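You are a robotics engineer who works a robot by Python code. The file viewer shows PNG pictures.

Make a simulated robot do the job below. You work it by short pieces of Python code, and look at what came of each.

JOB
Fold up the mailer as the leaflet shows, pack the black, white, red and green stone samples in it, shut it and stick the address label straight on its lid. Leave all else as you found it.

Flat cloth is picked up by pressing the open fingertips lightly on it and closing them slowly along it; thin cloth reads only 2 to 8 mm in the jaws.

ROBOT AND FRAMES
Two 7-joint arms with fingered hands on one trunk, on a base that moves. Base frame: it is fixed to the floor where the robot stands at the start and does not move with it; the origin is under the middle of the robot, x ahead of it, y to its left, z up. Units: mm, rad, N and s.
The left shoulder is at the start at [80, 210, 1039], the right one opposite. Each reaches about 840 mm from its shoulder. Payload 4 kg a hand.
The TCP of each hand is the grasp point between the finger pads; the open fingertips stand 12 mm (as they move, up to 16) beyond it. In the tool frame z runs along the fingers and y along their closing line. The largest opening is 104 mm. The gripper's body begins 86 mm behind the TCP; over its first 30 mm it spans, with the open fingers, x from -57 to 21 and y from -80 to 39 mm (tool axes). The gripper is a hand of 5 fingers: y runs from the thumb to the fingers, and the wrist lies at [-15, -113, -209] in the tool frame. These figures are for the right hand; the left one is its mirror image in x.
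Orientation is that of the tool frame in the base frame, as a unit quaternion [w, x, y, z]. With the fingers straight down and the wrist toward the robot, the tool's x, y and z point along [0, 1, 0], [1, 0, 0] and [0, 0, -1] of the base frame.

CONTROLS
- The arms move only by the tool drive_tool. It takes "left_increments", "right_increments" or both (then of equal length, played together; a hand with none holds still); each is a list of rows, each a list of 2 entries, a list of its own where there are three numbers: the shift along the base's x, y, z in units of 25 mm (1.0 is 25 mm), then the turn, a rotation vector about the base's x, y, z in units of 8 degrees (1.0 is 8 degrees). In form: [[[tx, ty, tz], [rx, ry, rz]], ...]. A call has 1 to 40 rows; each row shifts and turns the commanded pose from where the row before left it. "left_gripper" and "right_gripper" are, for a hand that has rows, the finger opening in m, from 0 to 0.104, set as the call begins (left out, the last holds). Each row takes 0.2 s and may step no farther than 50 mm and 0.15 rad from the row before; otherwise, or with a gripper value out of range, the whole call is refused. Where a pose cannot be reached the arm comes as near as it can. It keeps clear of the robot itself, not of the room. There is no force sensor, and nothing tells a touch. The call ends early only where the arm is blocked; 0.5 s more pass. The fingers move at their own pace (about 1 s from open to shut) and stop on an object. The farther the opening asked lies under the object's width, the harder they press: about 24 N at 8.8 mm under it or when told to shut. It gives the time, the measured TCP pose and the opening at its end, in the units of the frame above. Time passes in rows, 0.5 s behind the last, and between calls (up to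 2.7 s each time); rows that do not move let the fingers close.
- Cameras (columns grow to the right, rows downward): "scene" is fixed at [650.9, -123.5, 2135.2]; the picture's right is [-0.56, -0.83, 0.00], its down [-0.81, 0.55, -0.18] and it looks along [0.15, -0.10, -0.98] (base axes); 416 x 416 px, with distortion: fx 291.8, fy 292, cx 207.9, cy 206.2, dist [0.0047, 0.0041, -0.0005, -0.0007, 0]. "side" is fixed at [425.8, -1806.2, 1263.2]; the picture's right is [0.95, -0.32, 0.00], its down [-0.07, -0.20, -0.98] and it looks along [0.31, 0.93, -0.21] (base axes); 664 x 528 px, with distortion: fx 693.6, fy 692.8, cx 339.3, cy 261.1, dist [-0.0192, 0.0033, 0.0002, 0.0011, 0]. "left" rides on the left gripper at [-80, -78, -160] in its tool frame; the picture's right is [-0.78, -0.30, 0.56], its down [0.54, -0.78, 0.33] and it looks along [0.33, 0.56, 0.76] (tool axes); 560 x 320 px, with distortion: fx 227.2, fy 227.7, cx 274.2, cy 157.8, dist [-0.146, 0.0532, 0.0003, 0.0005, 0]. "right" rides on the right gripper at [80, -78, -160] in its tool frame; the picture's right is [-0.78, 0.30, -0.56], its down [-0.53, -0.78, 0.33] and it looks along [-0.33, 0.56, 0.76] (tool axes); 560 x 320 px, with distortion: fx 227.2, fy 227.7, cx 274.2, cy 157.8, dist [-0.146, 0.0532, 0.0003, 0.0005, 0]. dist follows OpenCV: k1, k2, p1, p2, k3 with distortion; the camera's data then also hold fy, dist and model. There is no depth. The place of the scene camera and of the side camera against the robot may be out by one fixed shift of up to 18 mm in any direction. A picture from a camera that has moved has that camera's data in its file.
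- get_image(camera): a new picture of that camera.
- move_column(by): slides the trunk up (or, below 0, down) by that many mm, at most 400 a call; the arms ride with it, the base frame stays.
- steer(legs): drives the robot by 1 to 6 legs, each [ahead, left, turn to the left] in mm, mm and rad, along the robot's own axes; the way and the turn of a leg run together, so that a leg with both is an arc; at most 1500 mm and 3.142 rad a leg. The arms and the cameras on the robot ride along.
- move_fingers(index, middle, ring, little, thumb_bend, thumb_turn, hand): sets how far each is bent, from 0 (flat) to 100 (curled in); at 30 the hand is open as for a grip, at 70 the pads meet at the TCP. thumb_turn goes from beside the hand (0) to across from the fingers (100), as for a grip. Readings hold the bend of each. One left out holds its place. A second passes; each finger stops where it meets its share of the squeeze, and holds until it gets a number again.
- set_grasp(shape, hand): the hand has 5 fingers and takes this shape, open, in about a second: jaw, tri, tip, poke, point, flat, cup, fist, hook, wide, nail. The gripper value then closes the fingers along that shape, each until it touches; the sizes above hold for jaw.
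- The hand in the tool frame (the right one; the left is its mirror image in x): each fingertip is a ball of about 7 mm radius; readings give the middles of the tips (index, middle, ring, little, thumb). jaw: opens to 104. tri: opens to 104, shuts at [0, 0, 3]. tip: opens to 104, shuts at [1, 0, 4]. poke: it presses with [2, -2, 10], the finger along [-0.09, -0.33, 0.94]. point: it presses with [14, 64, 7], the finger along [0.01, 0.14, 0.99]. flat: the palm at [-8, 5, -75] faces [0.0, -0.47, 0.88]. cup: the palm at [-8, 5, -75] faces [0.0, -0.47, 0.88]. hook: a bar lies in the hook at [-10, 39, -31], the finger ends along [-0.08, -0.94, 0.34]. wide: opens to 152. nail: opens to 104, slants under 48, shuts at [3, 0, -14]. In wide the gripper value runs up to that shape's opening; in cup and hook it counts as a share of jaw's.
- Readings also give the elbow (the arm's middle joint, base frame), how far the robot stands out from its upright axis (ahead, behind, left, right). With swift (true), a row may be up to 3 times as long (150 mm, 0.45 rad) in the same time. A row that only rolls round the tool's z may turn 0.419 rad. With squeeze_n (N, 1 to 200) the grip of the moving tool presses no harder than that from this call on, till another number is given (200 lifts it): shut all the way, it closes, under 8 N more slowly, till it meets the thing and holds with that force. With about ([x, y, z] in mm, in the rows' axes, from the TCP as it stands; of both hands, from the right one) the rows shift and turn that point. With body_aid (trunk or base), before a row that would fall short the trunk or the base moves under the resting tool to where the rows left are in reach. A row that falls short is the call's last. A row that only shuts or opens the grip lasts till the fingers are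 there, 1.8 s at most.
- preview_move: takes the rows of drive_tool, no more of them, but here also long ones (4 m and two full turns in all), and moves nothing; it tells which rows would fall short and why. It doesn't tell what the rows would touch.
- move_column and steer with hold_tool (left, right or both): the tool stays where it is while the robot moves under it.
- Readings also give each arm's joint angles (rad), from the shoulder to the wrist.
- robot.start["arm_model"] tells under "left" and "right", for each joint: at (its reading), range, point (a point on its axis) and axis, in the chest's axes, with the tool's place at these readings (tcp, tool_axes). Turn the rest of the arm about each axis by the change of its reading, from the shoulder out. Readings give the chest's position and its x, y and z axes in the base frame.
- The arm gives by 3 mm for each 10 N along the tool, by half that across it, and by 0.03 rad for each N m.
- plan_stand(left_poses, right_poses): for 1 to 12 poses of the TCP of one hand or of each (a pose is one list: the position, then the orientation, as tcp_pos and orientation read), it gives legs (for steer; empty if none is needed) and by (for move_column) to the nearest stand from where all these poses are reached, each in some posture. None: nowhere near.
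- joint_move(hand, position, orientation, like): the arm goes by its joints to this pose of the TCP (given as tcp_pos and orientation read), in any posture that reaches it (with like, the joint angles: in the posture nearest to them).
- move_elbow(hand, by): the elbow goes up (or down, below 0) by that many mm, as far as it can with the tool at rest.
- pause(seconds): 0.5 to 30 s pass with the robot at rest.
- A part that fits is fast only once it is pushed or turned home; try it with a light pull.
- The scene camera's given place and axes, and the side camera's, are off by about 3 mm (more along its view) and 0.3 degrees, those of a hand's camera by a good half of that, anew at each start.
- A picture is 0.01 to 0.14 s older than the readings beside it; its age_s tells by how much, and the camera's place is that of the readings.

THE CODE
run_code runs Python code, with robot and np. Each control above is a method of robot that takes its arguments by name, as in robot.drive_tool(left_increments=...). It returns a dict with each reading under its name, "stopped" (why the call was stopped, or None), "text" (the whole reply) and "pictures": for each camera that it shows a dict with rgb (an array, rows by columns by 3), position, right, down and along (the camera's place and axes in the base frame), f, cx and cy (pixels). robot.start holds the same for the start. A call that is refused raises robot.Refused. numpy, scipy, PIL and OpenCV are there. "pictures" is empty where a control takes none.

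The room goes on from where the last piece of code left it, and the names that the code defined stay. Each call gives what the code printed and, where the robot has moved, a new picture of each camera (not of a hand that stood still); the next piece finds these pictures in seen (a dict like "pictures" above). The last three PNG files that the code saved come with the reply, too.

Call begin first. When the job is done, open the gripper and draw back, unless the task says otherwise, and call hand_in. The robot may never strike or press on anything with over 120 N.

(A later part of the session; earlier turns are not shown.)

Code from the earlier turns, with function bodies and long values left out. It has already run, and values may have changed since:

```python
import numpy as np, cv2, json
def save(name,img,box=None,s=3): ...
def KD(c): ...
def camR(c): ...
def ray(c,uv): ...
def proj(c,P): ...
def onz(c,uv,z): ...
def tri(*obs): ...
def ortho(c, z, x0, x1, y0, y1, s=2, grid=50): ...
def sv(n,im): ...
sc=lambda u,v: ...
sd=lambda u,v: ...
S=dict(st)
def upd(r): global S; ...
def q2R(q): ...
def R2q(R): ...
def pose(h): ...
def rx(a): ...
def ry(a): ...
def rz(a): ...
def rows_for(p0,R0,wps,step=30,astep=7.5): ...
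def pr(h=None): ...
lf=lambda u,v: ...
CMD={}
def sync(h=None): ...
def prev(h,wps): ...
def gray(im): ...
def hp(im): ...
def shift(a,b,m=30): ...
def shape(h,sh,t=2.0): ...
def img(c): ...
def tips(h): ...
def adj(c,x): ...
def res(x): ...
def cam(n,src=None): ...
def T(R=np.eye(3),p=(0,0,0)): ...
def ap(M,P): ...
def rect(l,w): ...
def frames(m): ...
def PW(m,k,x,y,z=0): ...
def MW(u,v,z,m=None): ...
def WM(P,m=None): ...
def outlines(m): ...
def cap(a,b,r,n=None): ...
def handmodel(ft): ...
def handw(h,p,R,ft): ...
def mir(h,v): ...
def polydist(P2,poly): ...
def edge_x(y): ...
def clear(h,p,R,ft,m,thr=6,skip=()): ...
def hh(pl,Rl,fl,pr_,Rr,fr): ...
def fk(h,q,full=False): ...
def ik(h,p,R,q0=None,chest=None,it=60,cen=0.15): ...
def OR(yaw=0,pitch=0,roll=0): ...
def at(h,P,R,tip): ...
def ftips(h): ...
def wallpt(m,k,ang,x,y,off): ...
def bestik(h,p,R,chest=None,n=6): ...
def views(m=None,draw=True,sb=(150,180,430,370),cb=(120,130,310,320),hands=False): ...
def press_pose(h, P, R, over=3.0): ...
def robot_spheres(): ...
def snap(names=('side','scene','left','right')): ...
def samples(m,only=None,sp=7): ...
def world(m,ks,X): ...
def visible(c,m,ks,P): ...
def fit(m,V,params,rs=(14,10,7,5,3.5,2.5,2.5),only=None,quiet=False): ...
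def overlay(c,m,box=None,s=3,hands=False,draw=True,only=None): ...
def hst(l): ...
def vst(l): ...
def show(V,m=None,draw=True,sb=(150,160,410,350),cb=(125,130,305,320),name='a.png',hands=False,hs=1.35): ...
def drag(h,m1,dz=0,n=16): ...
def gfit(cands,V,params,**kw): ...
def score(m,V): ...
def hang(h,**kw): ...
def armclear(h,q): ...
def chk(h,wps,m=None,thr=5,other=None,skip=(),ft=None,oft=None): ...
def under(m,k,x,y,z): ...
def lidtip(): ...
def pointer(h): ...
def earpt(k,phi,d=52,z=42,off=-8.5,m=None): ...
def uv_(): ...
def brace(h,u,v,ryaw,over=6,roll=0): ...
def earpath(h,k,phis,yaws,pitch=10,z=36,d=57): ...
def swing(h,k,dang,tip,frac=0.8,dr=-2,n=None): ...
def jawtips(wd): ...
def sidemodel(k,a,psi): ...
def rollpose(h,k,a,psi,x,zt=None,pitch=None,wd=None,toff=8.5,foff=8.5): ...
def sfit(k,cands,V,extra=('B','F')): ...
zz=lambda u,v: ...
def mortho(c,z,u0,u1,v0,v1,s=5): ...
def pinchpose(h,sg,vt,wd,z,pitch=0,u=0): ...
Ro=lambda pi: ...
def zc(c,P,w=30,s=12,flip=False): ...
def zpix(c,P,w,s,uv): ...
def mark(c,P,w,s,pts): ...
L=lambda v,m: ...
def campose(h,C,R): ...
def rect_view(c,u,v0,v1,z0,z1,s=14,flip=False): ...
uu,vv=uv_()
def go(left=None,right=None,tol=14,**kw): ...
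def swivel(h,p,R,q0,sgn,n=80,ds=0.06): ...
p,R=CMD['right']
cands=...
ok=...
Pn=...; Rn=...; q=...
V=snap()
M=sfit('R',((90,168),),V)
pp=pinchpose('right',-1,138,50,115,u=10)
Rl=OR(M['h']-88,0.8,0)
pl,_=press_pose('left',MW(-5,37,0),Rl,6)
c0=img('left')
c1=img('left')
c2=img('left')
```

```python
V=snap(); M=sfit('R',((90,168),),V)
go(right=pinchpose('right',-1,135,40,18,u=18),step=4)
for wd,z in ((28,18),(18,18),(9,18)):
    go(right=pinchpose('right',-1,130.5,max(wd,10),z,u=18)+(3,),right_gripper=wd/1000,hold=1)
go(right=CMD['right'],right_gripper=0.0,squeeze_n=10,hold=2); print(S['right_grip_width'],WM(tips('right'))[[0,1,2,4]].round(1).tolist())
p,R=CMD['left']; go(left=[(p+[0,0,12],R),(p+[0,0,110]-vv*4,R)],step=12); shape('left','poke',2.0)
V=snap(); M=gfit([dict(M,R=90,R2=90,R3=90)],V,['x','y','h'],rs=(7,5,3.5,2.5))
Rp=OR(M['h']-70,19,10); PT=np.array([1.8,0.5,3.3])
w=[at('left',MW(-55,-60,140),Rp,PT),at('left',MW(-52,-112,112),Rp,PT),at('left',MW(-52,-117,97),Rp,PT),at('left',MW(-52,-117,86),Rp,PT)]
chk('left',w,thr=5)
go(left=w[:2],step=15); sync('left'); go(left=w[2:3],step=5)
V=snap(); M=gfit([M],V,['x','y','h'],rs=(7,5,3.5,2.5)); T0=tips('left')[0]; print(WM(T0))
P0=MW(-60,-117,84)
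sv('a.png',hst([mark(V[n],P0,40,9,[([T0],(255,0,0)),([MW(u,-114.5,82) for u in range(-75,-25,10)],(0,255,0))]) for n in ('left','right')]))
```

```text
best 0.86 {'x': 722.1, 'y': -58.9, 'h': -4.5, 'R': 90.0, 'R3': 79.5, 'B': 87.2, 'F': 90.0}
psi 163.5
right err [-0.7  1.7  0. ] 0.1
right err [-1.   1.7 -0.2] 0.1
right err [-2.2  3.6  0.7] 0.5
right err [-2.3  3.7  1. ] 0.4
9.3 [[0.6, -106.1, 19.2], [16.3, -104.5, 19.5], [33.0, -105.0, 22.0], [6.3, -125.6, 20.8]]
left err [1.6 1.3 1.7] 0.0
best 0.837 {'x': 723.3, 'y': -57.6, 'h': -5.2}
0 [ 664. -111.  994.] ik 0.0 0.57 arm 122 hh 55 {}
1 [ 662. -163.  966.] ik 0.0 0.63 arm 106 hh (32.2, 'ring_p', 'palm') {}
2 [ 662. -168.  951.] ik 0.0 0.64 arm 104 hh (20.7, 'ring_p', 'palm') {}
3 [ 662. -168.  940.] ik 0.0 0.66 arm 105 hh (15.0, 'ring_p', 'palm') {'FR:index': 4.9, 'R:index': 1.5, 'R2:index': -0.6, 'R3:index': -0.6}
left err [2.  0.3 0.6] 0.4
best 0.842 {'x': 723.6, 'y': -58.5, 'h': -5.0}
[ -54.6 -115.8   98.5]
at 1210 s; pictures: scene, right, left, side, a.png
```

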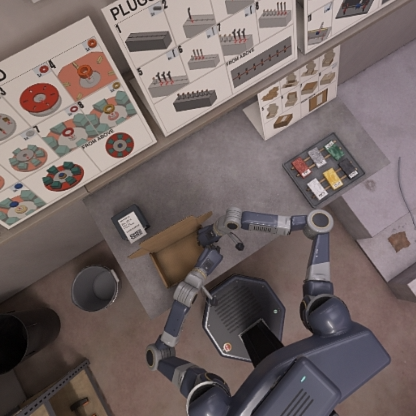

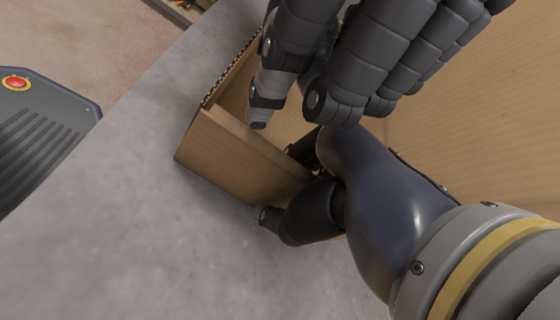

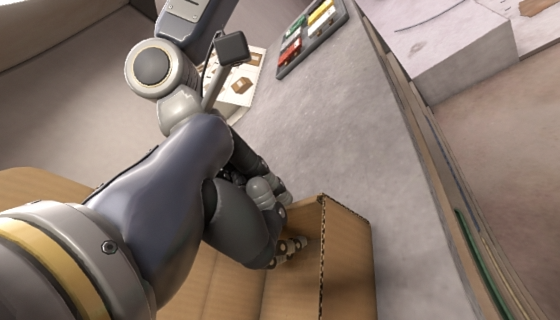

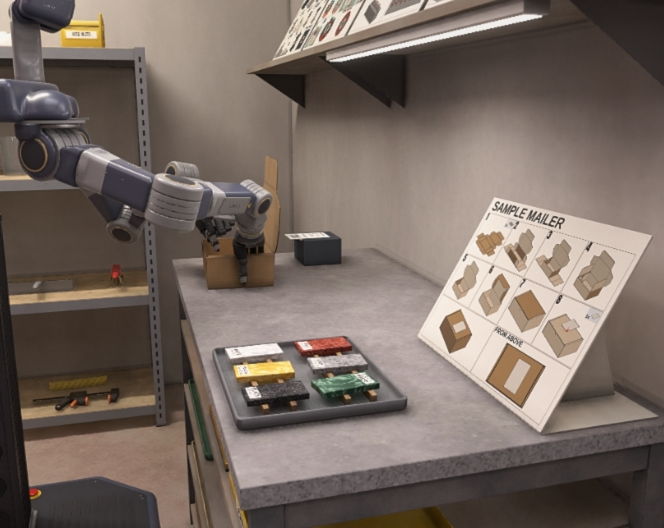

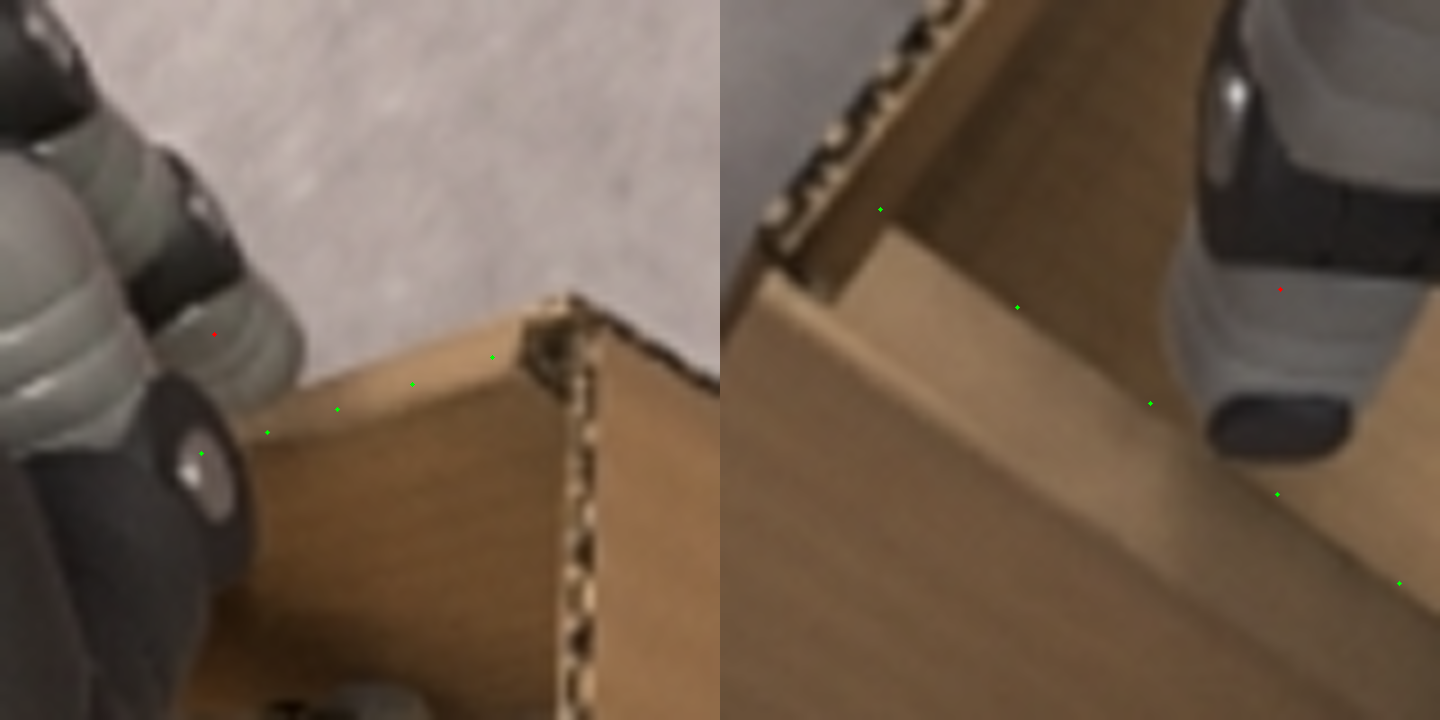

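```python
uu,vv=uv_(); p,R=CMD['left']; ims=[zc(V['right'],P0,40,6)]
for dz,dv in ((8,0),(13,0.5),(17,1.0),(20,1.5)):
    go(left=(p-[0,0,dz]+vv*dv,R),step=2); print(dz,WM(tips('left'))[0],S['left_fingertips'][0],S['right_grip_width'])
ims.append(zc(img('right'),P0,40,6))
for i in range(6):
    upd(robot.pause(seconds=2)); t=WM(tips('left'))[0]; print(t,round(float((pose('left')[0]-CMD['left'][0])[2]),1))
    if t[2]<82: break
ims.append(zc(img('right'),P0,40,6)); sv('a.png',vst([hst(ims),zc(img('left'),P0,40,6)]))
```

```text
left err [-1.3  2.6  0.1] 0.3
8 [ -55.1 -114.8   89.2] [-2.9, 1.5, 3.3] 8.5
left err [-1.3  0.4  3. ] 0.6
13 [ -53.3 -115.6   87.1] [-1.2, 1.1, 3.5] 8.5
left err [-0.9 -0.1  4.7] 1.0
17 [ -52.9 -115.6   84.8] [-1.2, 1.1, 3.5] 8.5
left err [-1.4  1.8  9. ] 1.4
20 [ -53.5 -114.5   85.1] [-1.7, 1.9, 4.8] 8.5
[ -53.5 -114.7   85.6] 8.5
[ -53.5 -115.    85.6] 8.5
[ -54.9 -117.2   85.2] 8.1
[ -54.5 -115.    85.9] 9.1
[ -53.8 -116.6   86.4] 8.9
[ -53.8 -116.6   86.4] 8.9
at 1225 s; pictures: scene, left, side, a.png
```

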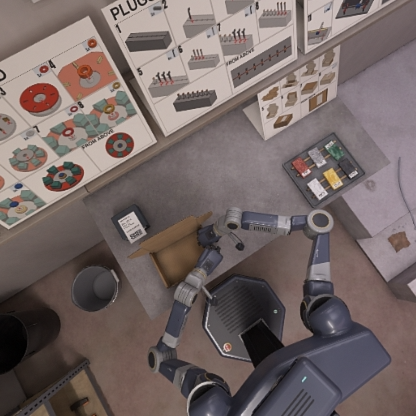

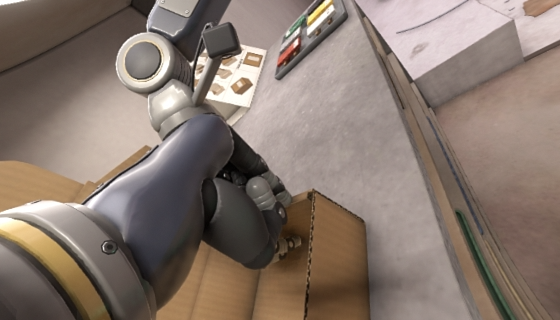

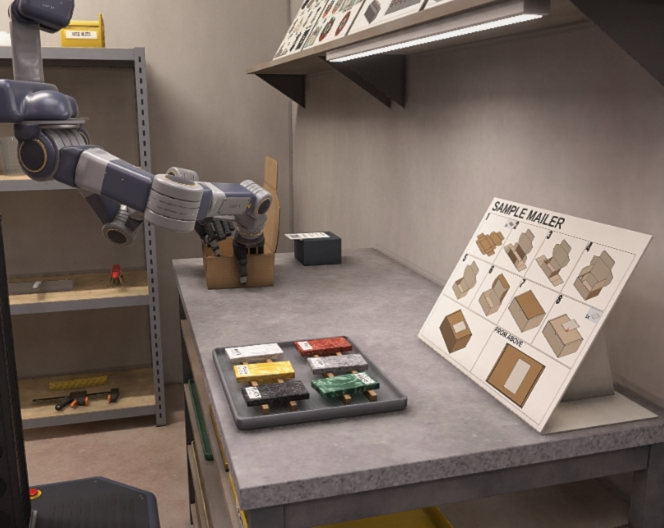

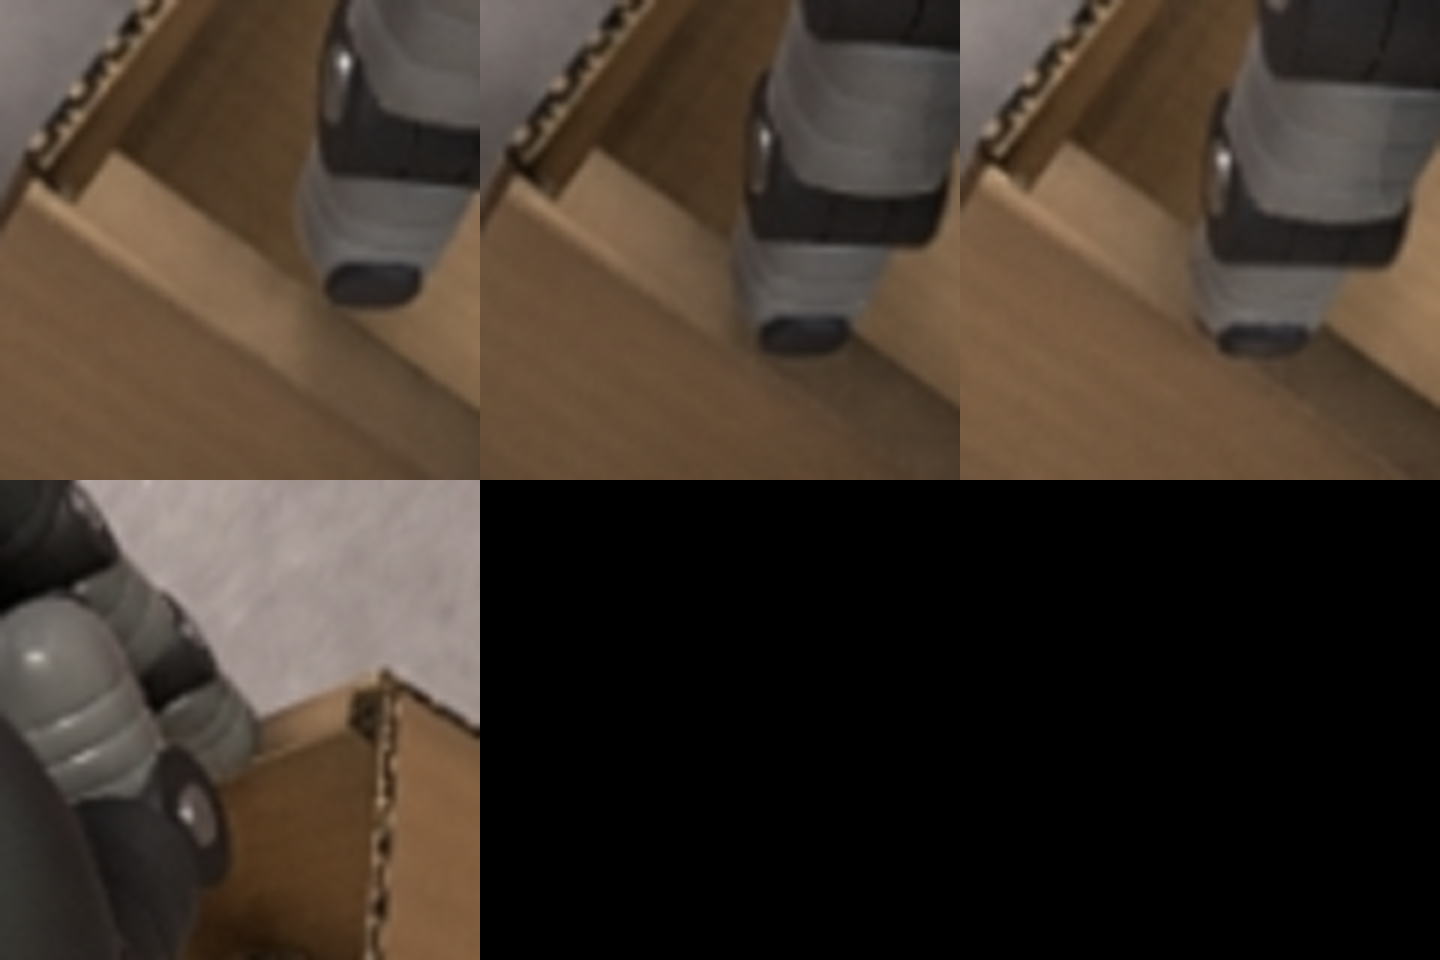

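```python
p,R=CMD['right']; go(right=(p-[0,0,2],R,2))
for i in range(10):
    upd(robot.pause(seconds=10)); t=WM(tips('left'))[0]; print(t,round(float((pose('left')[0]-CMD['left'][0])[2]),1),S['left_bend'][0])
    if t[2]<81: break
c0=img('right')
go(right=pinchpose('right',-1,137,40,18,u=18)+(5,),right_gripper=0.04,squeeze_n=24,hold=5)
p,R=CMD['left']; go(left=[(p+[0,0,14],R)],step=2); go(left=[(p+[0,0,35],R),(p+[0,0,60]+vv*50,R),(MW(-5,0,100),OR(M['h']-88,0)),(MW(-5,20,45),OR(M['h']-88,0))],step=12); upd(robot.pause(seconds=3))
V=snap(); M=gfit([M],V,['x','y','h'],rs=(7,5,3.5,2.5))
sv('a.png',hst([zc(c0,P0,40,6),mark(V['left'],MW(-35,-100,20),40,10,[(L(-113,M),(0,255,0)),(L(-97,M),(255,0,0))])]))
```

```text
right err [-1.2  1.6  0.1] 0.1
[ -54.  -116.4   86.4] 8.9 71.0
[ -54.1 -116.3   86.4] 8.9 71.0
[ -57.5 -117.8   86.4] 8.9 71.0
[ -57.4 -117.8   86.4] 8.9 72.0
[ -57.3 -117.7   86.4] 8.9 72.0
[ -57.5 -117.7   86.8] 8.9 72.0
[ -57.7 -115.7   87.3] 8.9 72.0
[ -57.1 -114.5   86.3] 8.8 72.0
[ -56.3 -114.8   86.1] 8.6 72.0
[ -56.3 -114.7   86.1] 8.6 72.0
right err [-0.6  1.3 -1.1] 0.2
left err [-1.7  2.6  0.8] 0.0
best 0.821 {'x': 727.3, 'y': -52.3, 'h': -7.1}
at 1339 s; pictures: scene, right, left, side, a.png
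```

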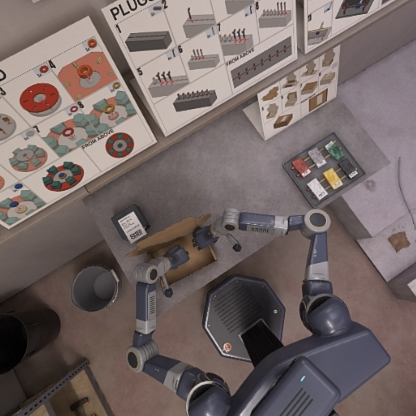

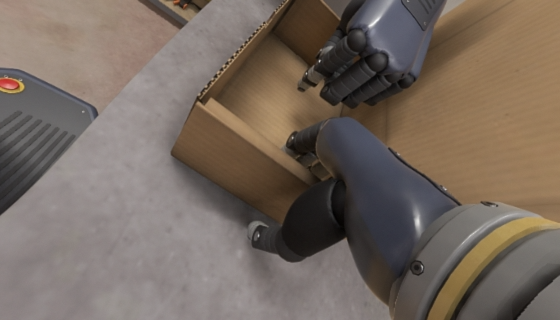

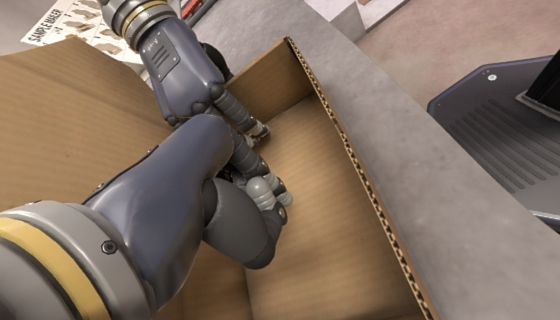

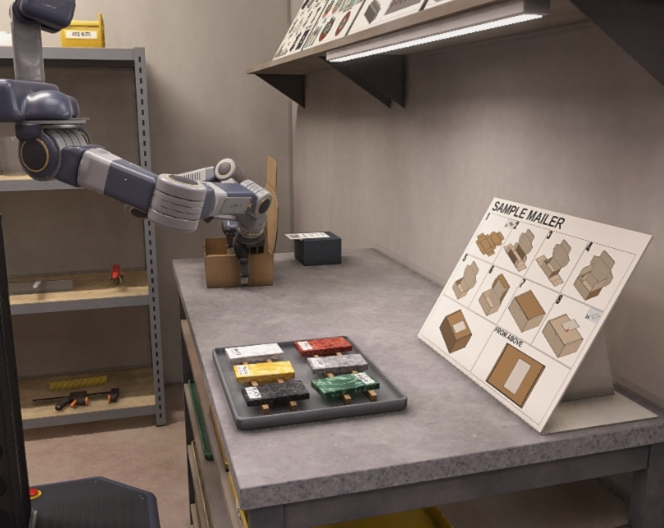

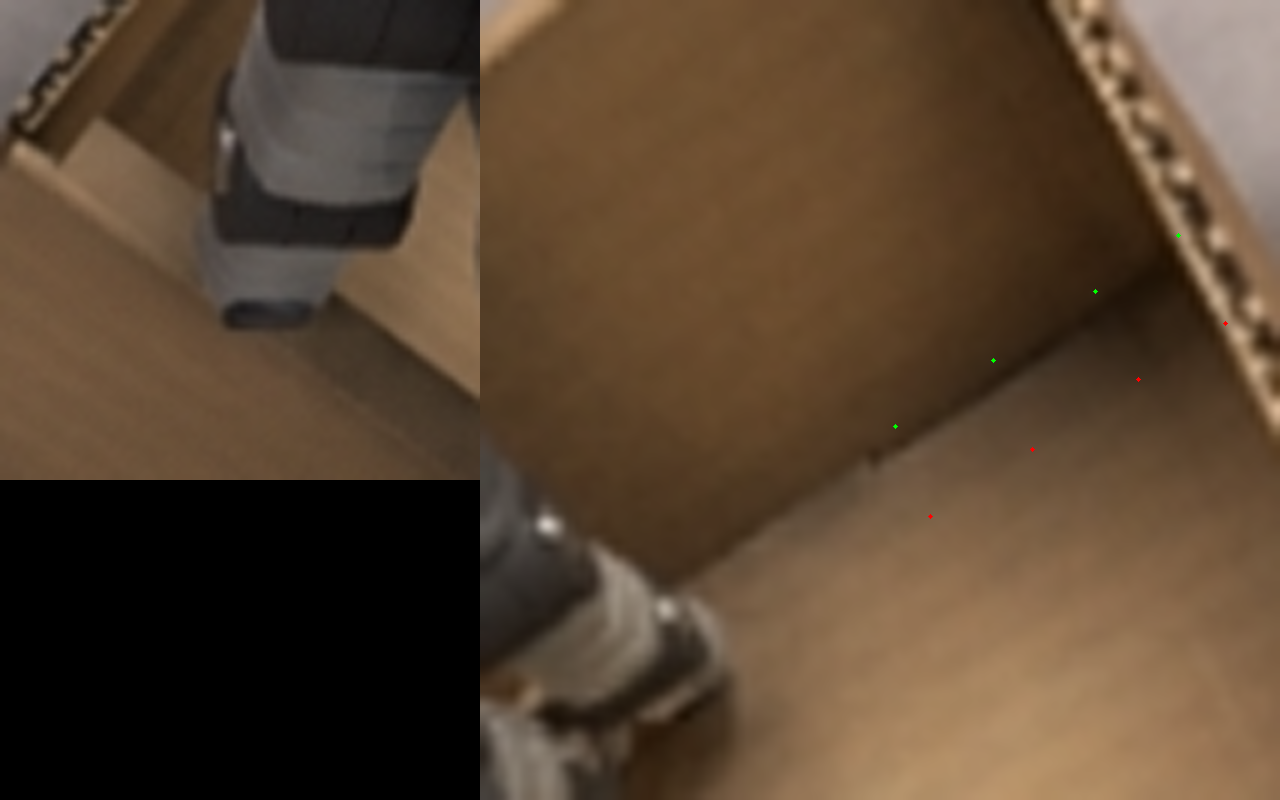

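```python
p,R=CMD['right']; pl,Rl=CMD['left']
go(right=[(p+[0,0,100],R),(MW(0,-150,160),R)],left=[(pl+[0,0,75],Rl),(MW(0,150,160),Rl)],step=14); upd(robot.pause(seconds=10))
V=snap(); M=gfit([M],V,['x','y','h','B','F','D'],rs=(7,5,3.5,2.5))
sv('a.png',vst([hst([zc(V['left'],MW(0,-114,30),55,7),zc(V['right'],MW(0,114,30),55,7)]),hst([zc(V['right'],MW(-70,-118,78),25,15),zc(V['left'],MW(-70,118,78),25,15)])]))
```

```text
right err [-0.8  3.  -1.2] 0.2
best 0.858 {'x': 728.3, 'y': -47.2, 'h': -7.2, 'B': 89.7, 'F': 89.3, 'D': -3.6}
at 1354 s; pictures: scene, right, left, side, a.png
```

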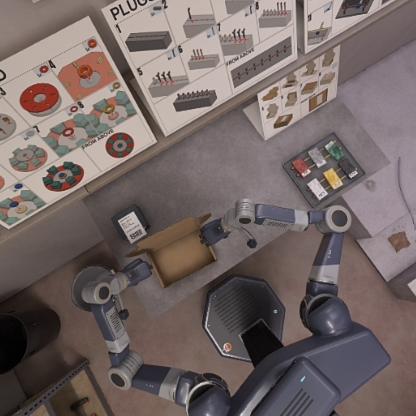

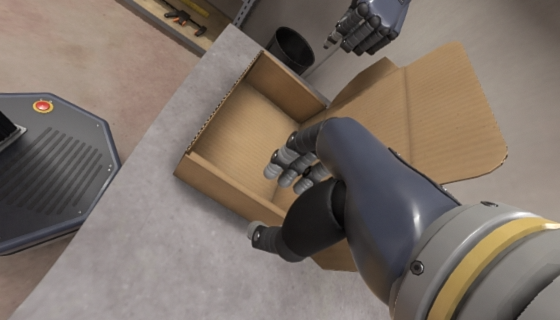

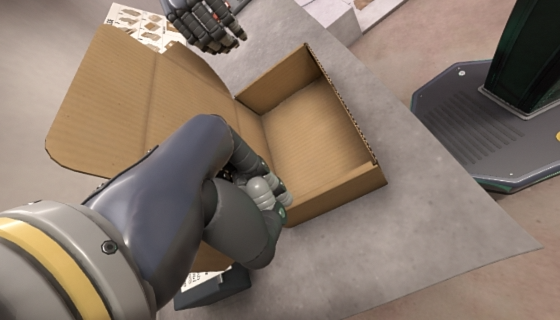

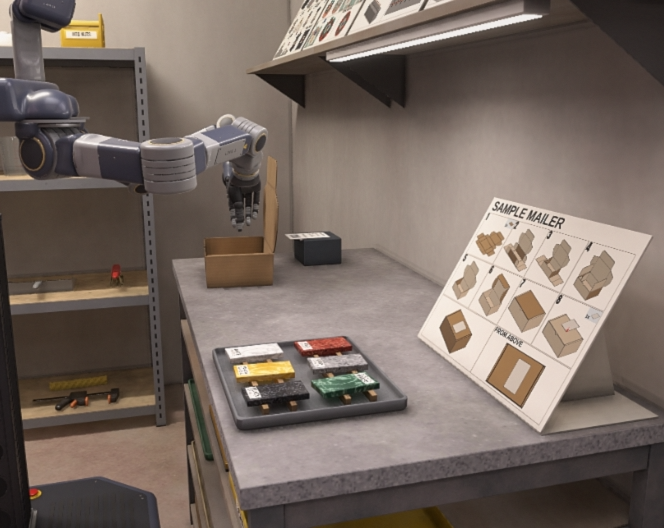

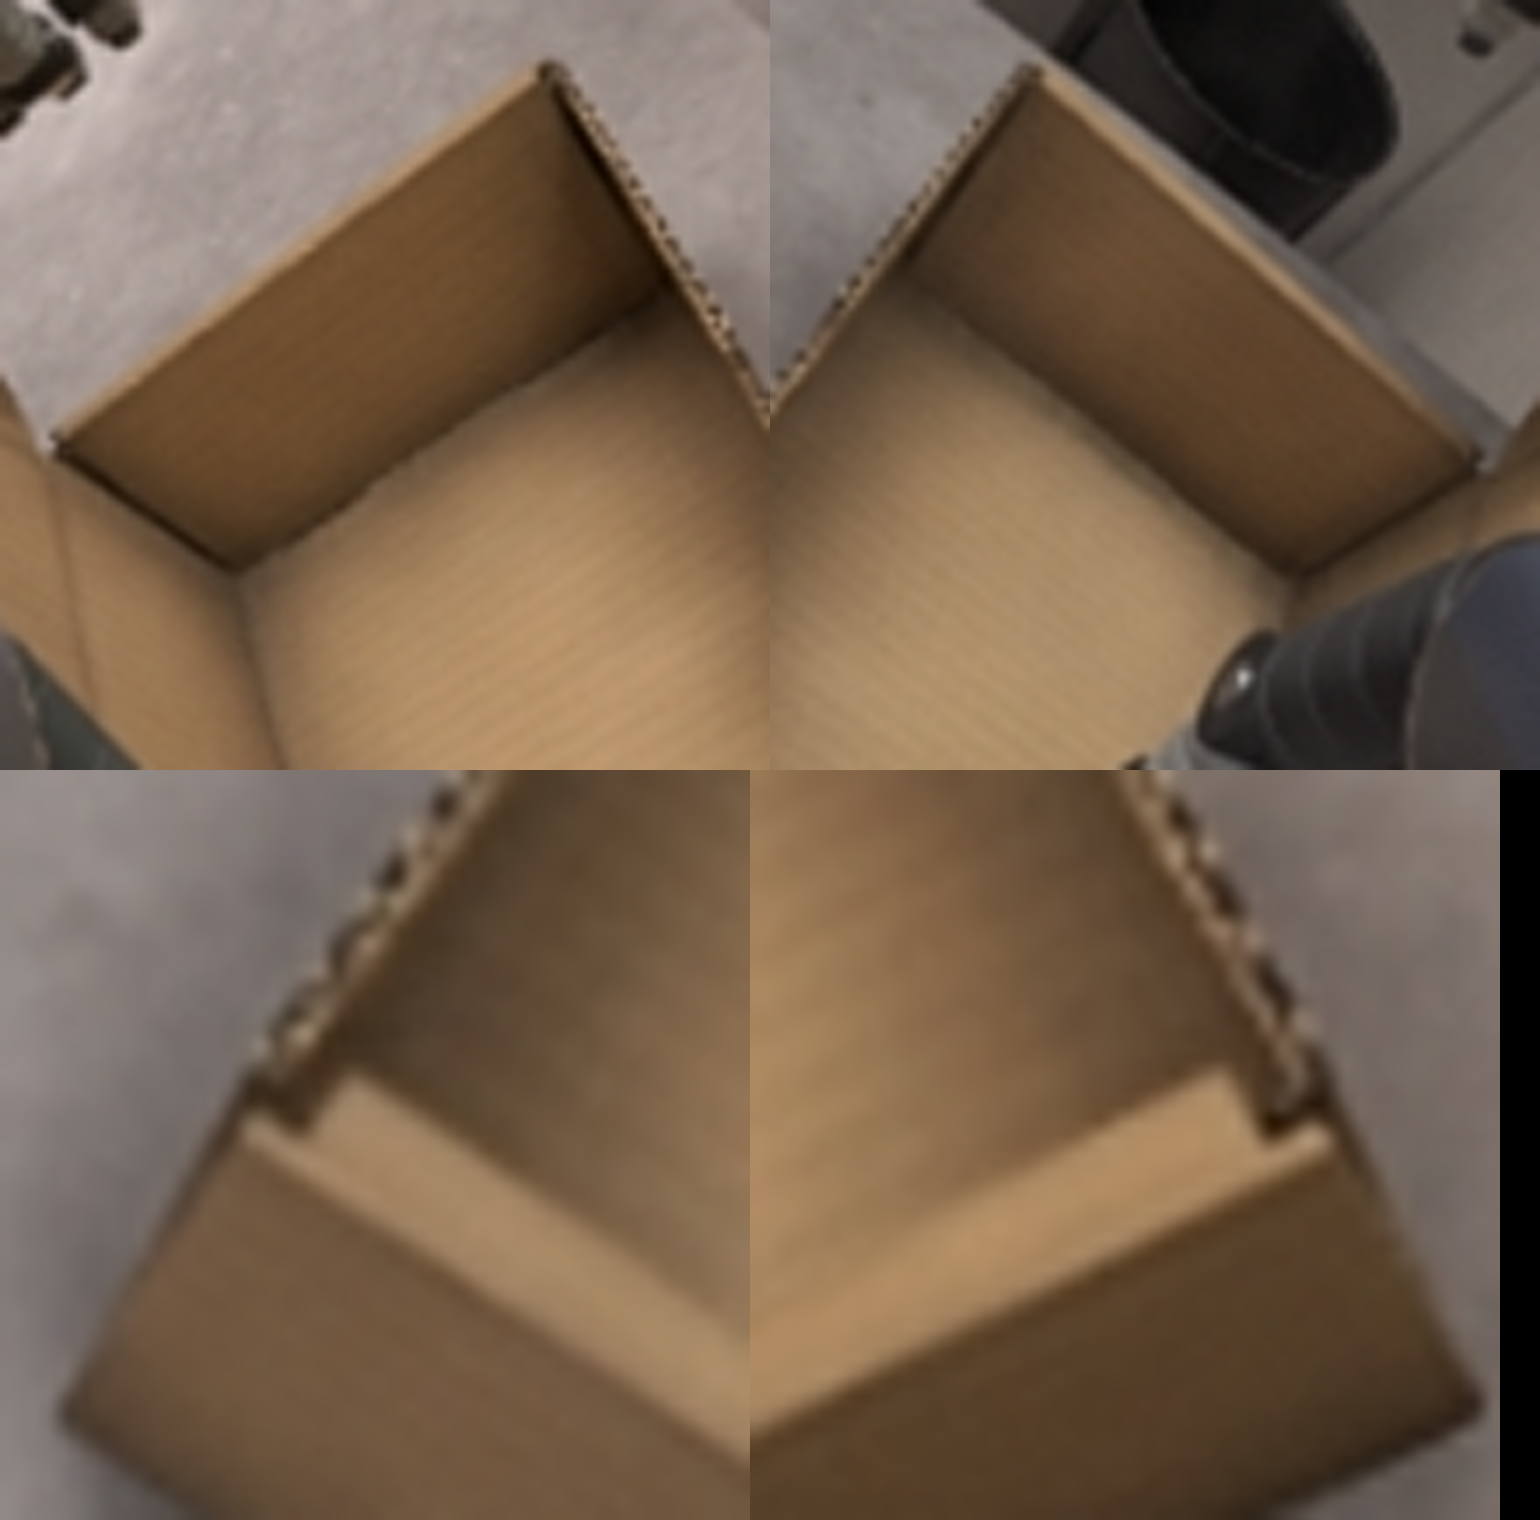

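```python
sv('a.png',hst([mortho(V['left'],2.5,-90,90,-135,-85,4),mortho(V['right'],2.5,-90,90,85,135,4)]))
upd(robot.set_grasp(shape='tip',hand='right')); upd(robot.set_grasp(shape='tri',hand='left'))
go(right=CMD['right'],right_gripper=0.036,left=CMD['left'],left_gripper=0.104,hold=10); FT=ftips('right'); print(FT.round(1).tolist())
def align(a,z0,b,z1):
    """rotation taking tool vector a to world vector b, with tool z0 as near world z1 as may be"""
    def fr(a,z): a=a/np.linalg.norm(a); z=z-a*(z@a); z/=np.linalg.norm(z); return np.c_[a,z,np.cross(a,z)]
    return fr(np.array(b,float),np.array(z1,float))@fr(np.array(a,float),np.array(z0,float)).T
def twist(K,dI=60,dT=20,vT=-86,yaw=75,slack=0,m=None):
    m=dict(m or M,K=K); a=FT[0]-FT[4]; Ln=np.linalg.norm(a)
    th=20+slack; dv=np.sqrt(max(Ln**2-(dI-dT)**2-th**2,0))
    I=PW(m,'K',dI,vT+dv,-th/2); Tt=PW(m,'K',dT,vT,th/2)
    R=align(a,[0,0,1.],I-Tt,rz(M['h']+yaw)@np.array([1,0,0.]))
    return (I-R@FT[0],R),m
Rl=OR(M['h']-50,0.8); pl,_=press_pose('left',MW(-15,25,0),Rl,8); HL=(pl,Rl)
chk('left',[HL],dict(M,K=108),thr=15,skip=('base',))
for yaw in (80,65):
    ww=[twist(K,yaw=yaw) for K in (0,20,40,60,75,90,105)]
    chk('right',[w[0] for w in ww],[w[1] for w in ww],thr=3,other=HL)
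```

```text
right err [-0.8  3.  -1.1] 0.2
[[-0.7, 24.7, 3.5], [-9.3, -4.5, -47.0], [-25.3, -7.2, -56.6], [-37.2, -8.3, -62.5], [-0.8, -25.9, 1.9]]
0 [717. -21. 855.] ik 0.0 0.81 arm 120 hh 124 {'F:thumb_p': 15.0, 'table:index_m': 11.1, 'table:index': -5.6, 'table:middle_m': 11.3, 'table:middle': -6.0, 'table:thumb': -6.1}
0 [ 812. -134. 1124.] ik 0.0 0.81 arm 97 hh 185 {'K:index': 2.0, 'K:middle_m': 2.3, 'K:middle': 2.3, 'K:thumb': 1.0}
1 [ 797. -133. 1122.] ik 0.0 0.93 arm 78 hh 179 {'K:index': 2.0, 'K:middle_m': 1.8, 'K:middle': 1.6, 'K:thumb': 1.0}
2 [ 784. -131. 1116.] ik 0.0 0.85 arm 72 hh 172 {'K:index': 2.0, 'K:middle_m': 1.9, 'K:middle': 1.8, 'K:thumb': 1.0}
3 [ 774. -130. 1105.] ik 0.0 0.71 arm 71 hh 166 {'K:index': 2.0, 'K:middle_m': 2.8, 'K:middle': 2.7, 'K:thumb': 1.0}
4 [ 770. -129. 1096.] ik 0.0 0.6 arm 70 hh 159 {'K:index': 2.0, 'K:thumb': 1.0}
5 [ 768. -129. 1085.] ik 0.0 0.51 arm 69 hh 149 {'K:index': 2.0, 'K:thumb': 1.0}
6 [ 768. -129. 1074.] ik 0.0 0.45 arm 68 hh 140 {'K:index': 2.0, 'K:thumb': 1.0}
0 [ 811. -134. 1124.] ik 0.0 0.96 arm 125 hh 185 {'K:index': 2.0, 'K:middle_m': -7.0, 'K:middle': -7.4, 'K:thumb': 1.0}
1 [ 797. -132. 1122.] ik 0.0 0.89 arm 94 hh 179 {'K:index_m': 2.9, 'K:index': 2.0, 'K:middle_m': -7.6, 'K:middle': -6.7, 'K:thumb': 1.0}
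2 [ 784. -131. 1116.] ik 0.0 0.92 arm 89 hh 172 {'K:index': 2.0, 'K:middle_m': -6.5, 'K:middle': -7.8, 'K:thumb': 1.0}
3 [ 774. -129. 1105.] ik 0.0 0.88 arm 76 hh 166 {'K:index': 2.0, 'K:middle_m': -4.1, 'K:middle': -5.3, 'K:thumb': 1.0}
4 [ 769. -129. 1095.] ik 0.0 0.72 arm 70 hh 159 {'K:index': 2.0, 'K:middle_m': -1.7, 'K:middle': -2.4, 'K:thumb': 1.0}
5 [ 767. -129. 1085.] ik 0.0 0.55 arm 70 hh 149 {'K:index': 2.0, 'K:middle_m': 1.2, 'K:middle': 0.9, 'K:thumb': 1.0}
6 [ 768. -129. 1074.] ik 0.0 0.42 arm 69 hh 139 {'K:index': 2.0, 'K:thumb': 1.0}
at 1359 s; pictures: scene, left, side, a.png
```

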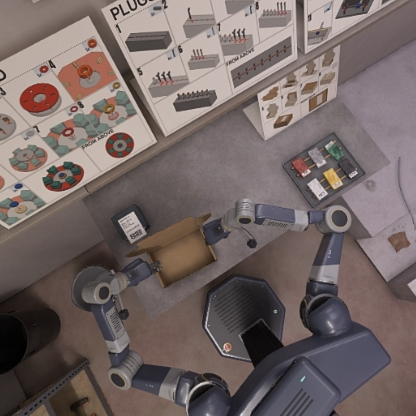

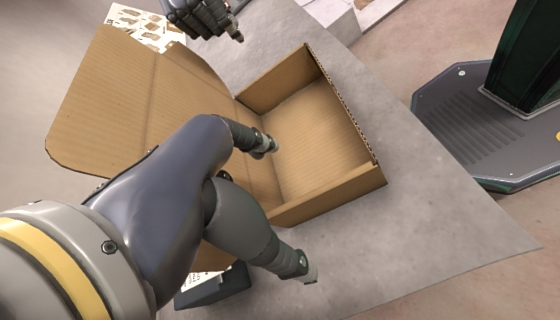

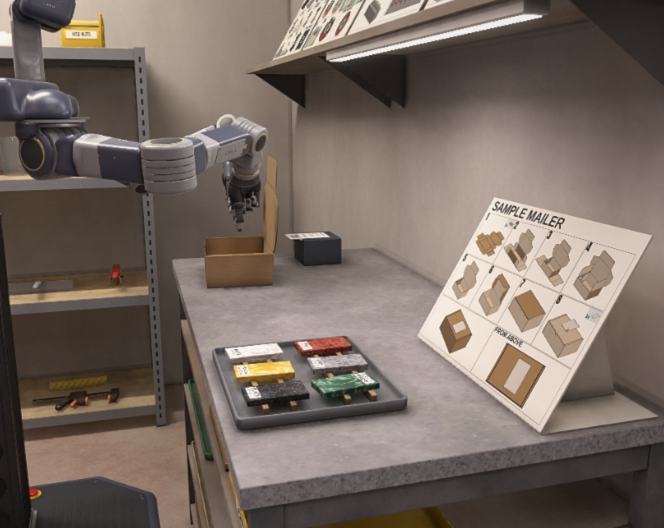

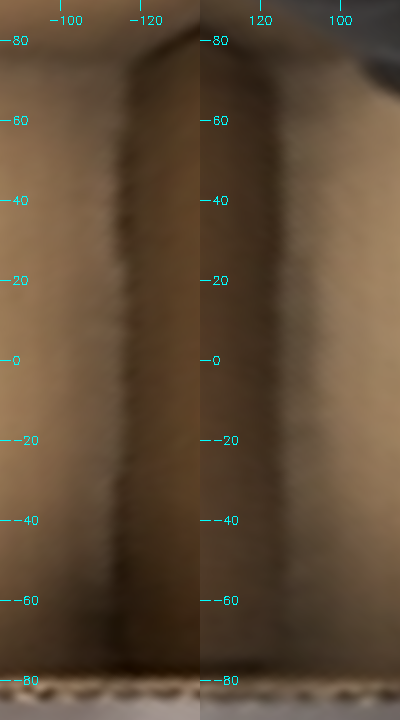

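```python
uu,vv=uv_(); Rl=OR(M['h']-50,0.8); pl,_=press_pose('left',MW(-15,25,0),Rl,8)
go(left=[(pl+[0,0,140],Rl),(pl+[0,0,14],Rl)],step=15); sync('left'); go(left=(pl,Rl),step=3); print(WM(tips('left'))[[0,1,4]].round().tolist())
(p0,R0),_=twist(0,dI=58,dT=22,yaw=86,slack=14)
w=[(MW(0,-230,200),CMD['right'][1]),(p0-vv*110-uu*20,R0),(p0-vv*45,R0)]
print(prev('right',w)[:120]); chk('right',w+[(p0,R0)],thr=6)
go(right=w,step=18); sync('right'); pr('right')
V=snap(); M=gfit([M],V,['x','y','h','D','K'],rs=(7,5,3.5,2.5)); show(V,sb=(150,100,380,320),cb=(110,140,290,330),hands=True)
```

```text
left err [-2.2  1.6  0.2] 0.2
left err [ 0.2 -0.6  7.3] 1.0
[[16.0, -24.0, 10.0], [30.0, -14.0, 10.0], [-54.0, 70.0, 8.0]]
every row is in reach
right fingertips at the last pose, as now bent (base frame): [[823.0, -179.0, 1139.0], [806.0, -23
0 [ 700. -275. 1051.] ik 0.0 0.55 arm 227 hh 208 {}
1 [ 778. -248. 1123.] ik 0.0 0.72 arm 95 hh 244 {}
2 [ 806. -186. 1123.] ik 0.0 0.87 arm 82 hh 207 {}
3 [ 811. -142. 1123.] ik 0.0 0.97 arm 74 hh 184 {'K:middle_m': 4.6, 'K:middle': 5.6}
right err [-1.3  2.1  0.4] 0.2
right tcp [ 804.2 -184.1 1123.8] z [0.03, 0.99, -0.16] y [0.74, 0.09, 0.67] w 38.5 elb [449.6, -494.6, 984.6] q [0.83, 0.82, -1.07, 1.42, 2.44, -0.76, -0.64]
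t 1371.7
best 0.811 {'x': 728.1, 'y': -46.6, 'h': -7.3, 'D': -5.9, 'K': 5.6}
at 1372 s; pictures: scene, right, left, side, a.png
```

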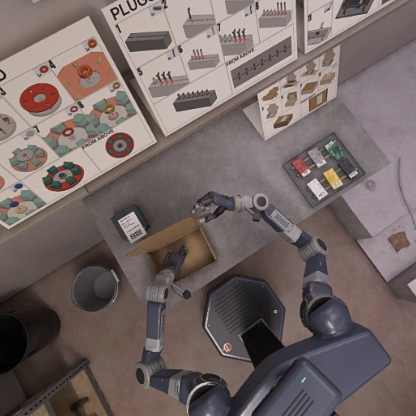

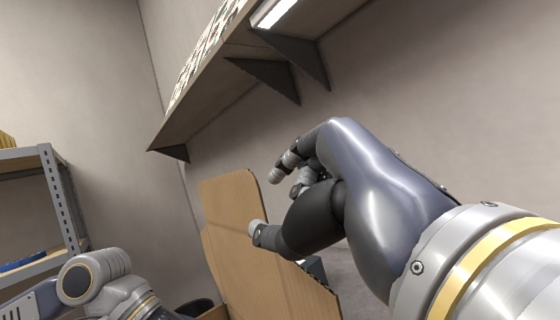

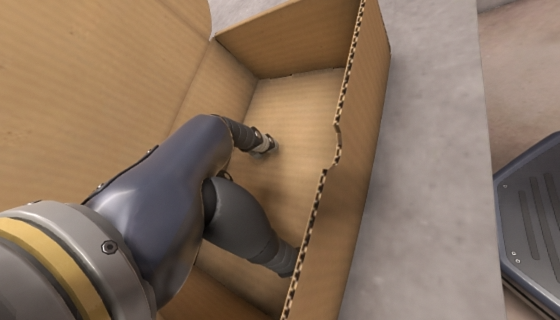

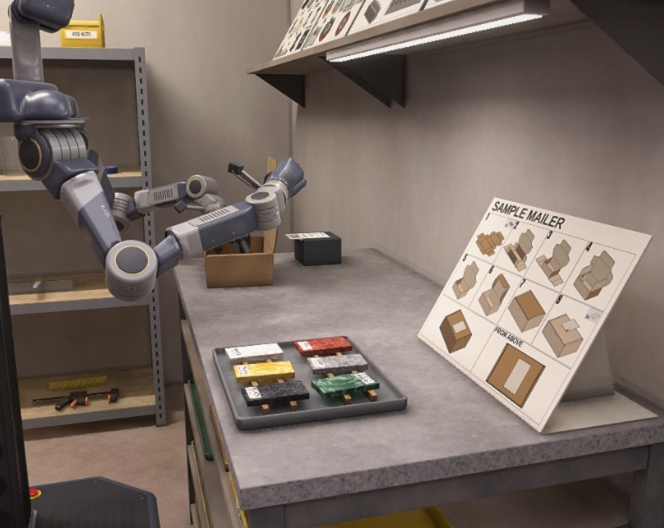

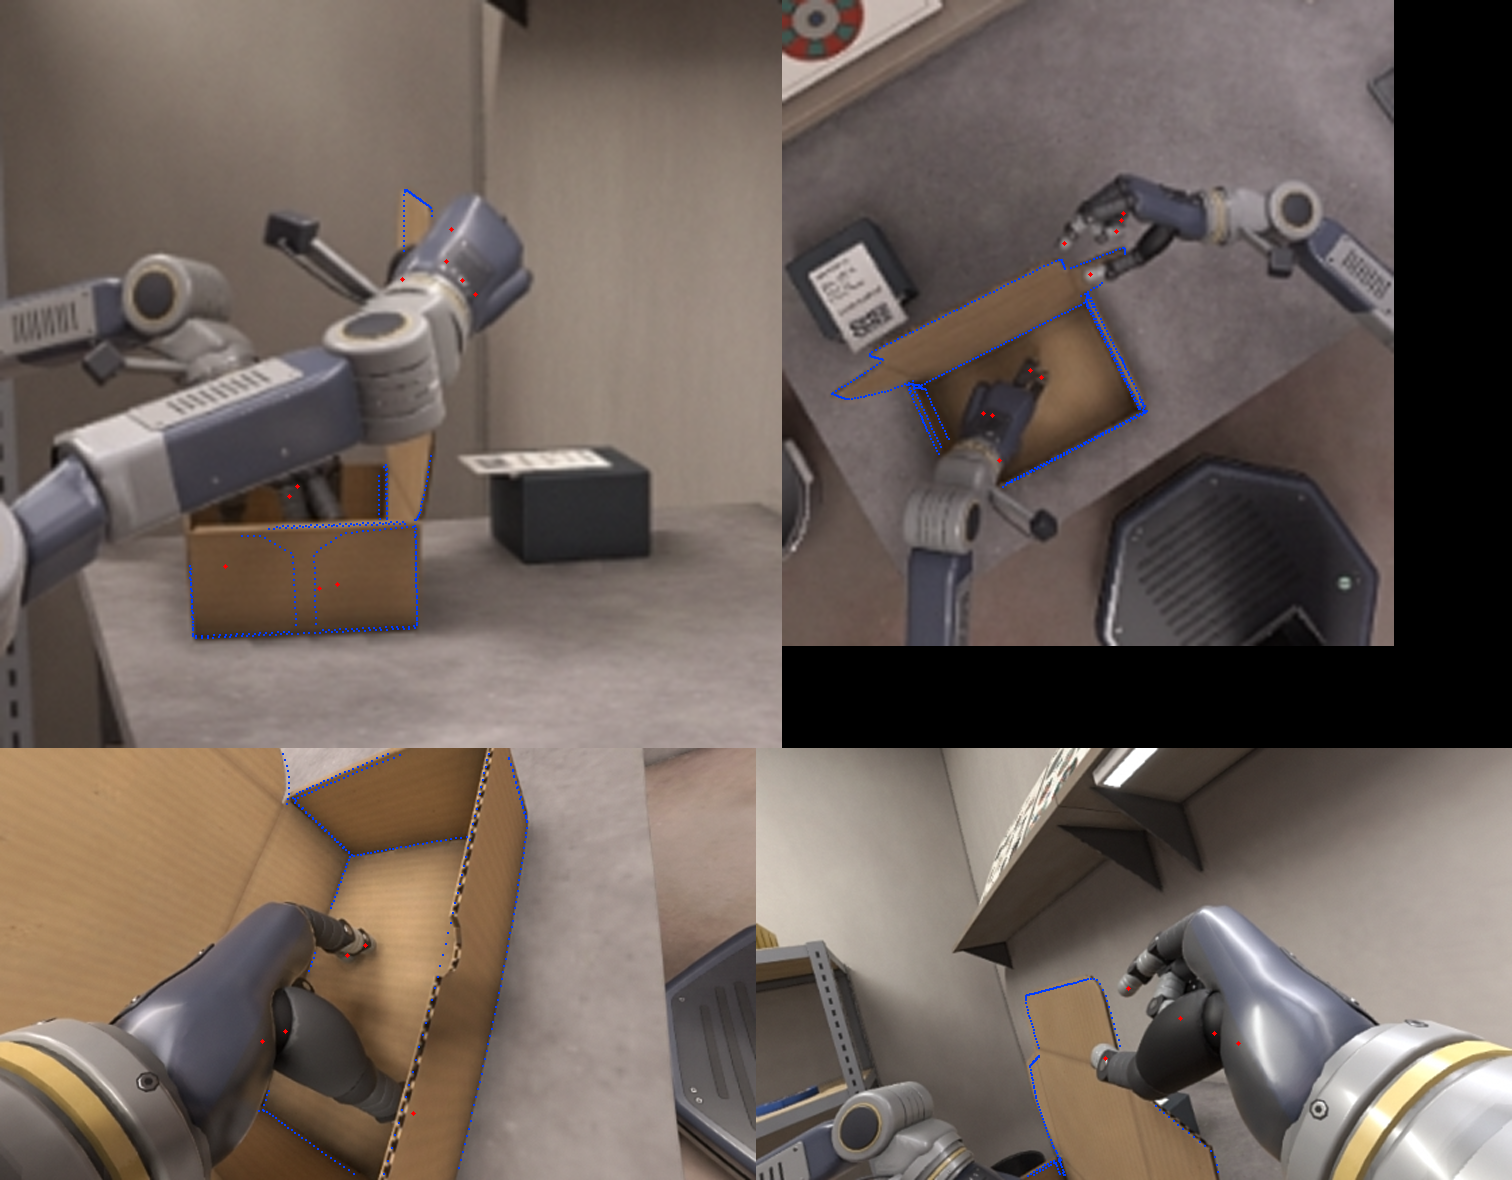

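```python
M['K']=0; M=gfit([M],V,['x','y','h','D'],rs=(5,3.5,2.5)); FT=ftips('right')
w=[twist(0,dI=58,dT=22,yaw=86,slack=14)[0],twist(0,dI=60,dT=20,yaw=86,slack=6)[0],twist(0,dI=61,dT=19,yaw=86)[0]]
go(right=w[:1],step=8); go(right=w[1:],step=4,astep=3)
go(right=[twist(K,dI=61,dT=19,yaw=86)[0] for K in range(6,61,6)],step=5,astep=3); upd(robot.pause(seconds=1))
print(S['right_fingertips'][0],S['right_fingertips'][4],S['right_bend'])
V=snap(); M=gfit([dict(M,K=a,D=d) for a,d in ((55,-4),(40,0))],V,['x','y','h','D','K'],rs=(14,10,7,5,3.5,2.5)); show(V,sb=(150,100,380,320),cb=(110,140,290,330),hands=True)
```

```text
best 0.809 {'x': 728.2, 'y': -46.9, 'h': -7.4, 'D': -4.4}
right err [ 1.1  0.1 -1.5] 0.4
right err [-0.3 -2.3  0.9] 0.3
[-1.9, 28.0, 4.7] [3.5, -24.3, 2.6] [53.0, 94.0, 96.0, 97.0, 57.0, 100.0]
best 0.865 {'x': 728.0, 'y': -47.2, 'h': -7.5, 'D': 0.1, 'K': 45.5}
at 1383 s; pictures: scene, right, left, side, a.png
```

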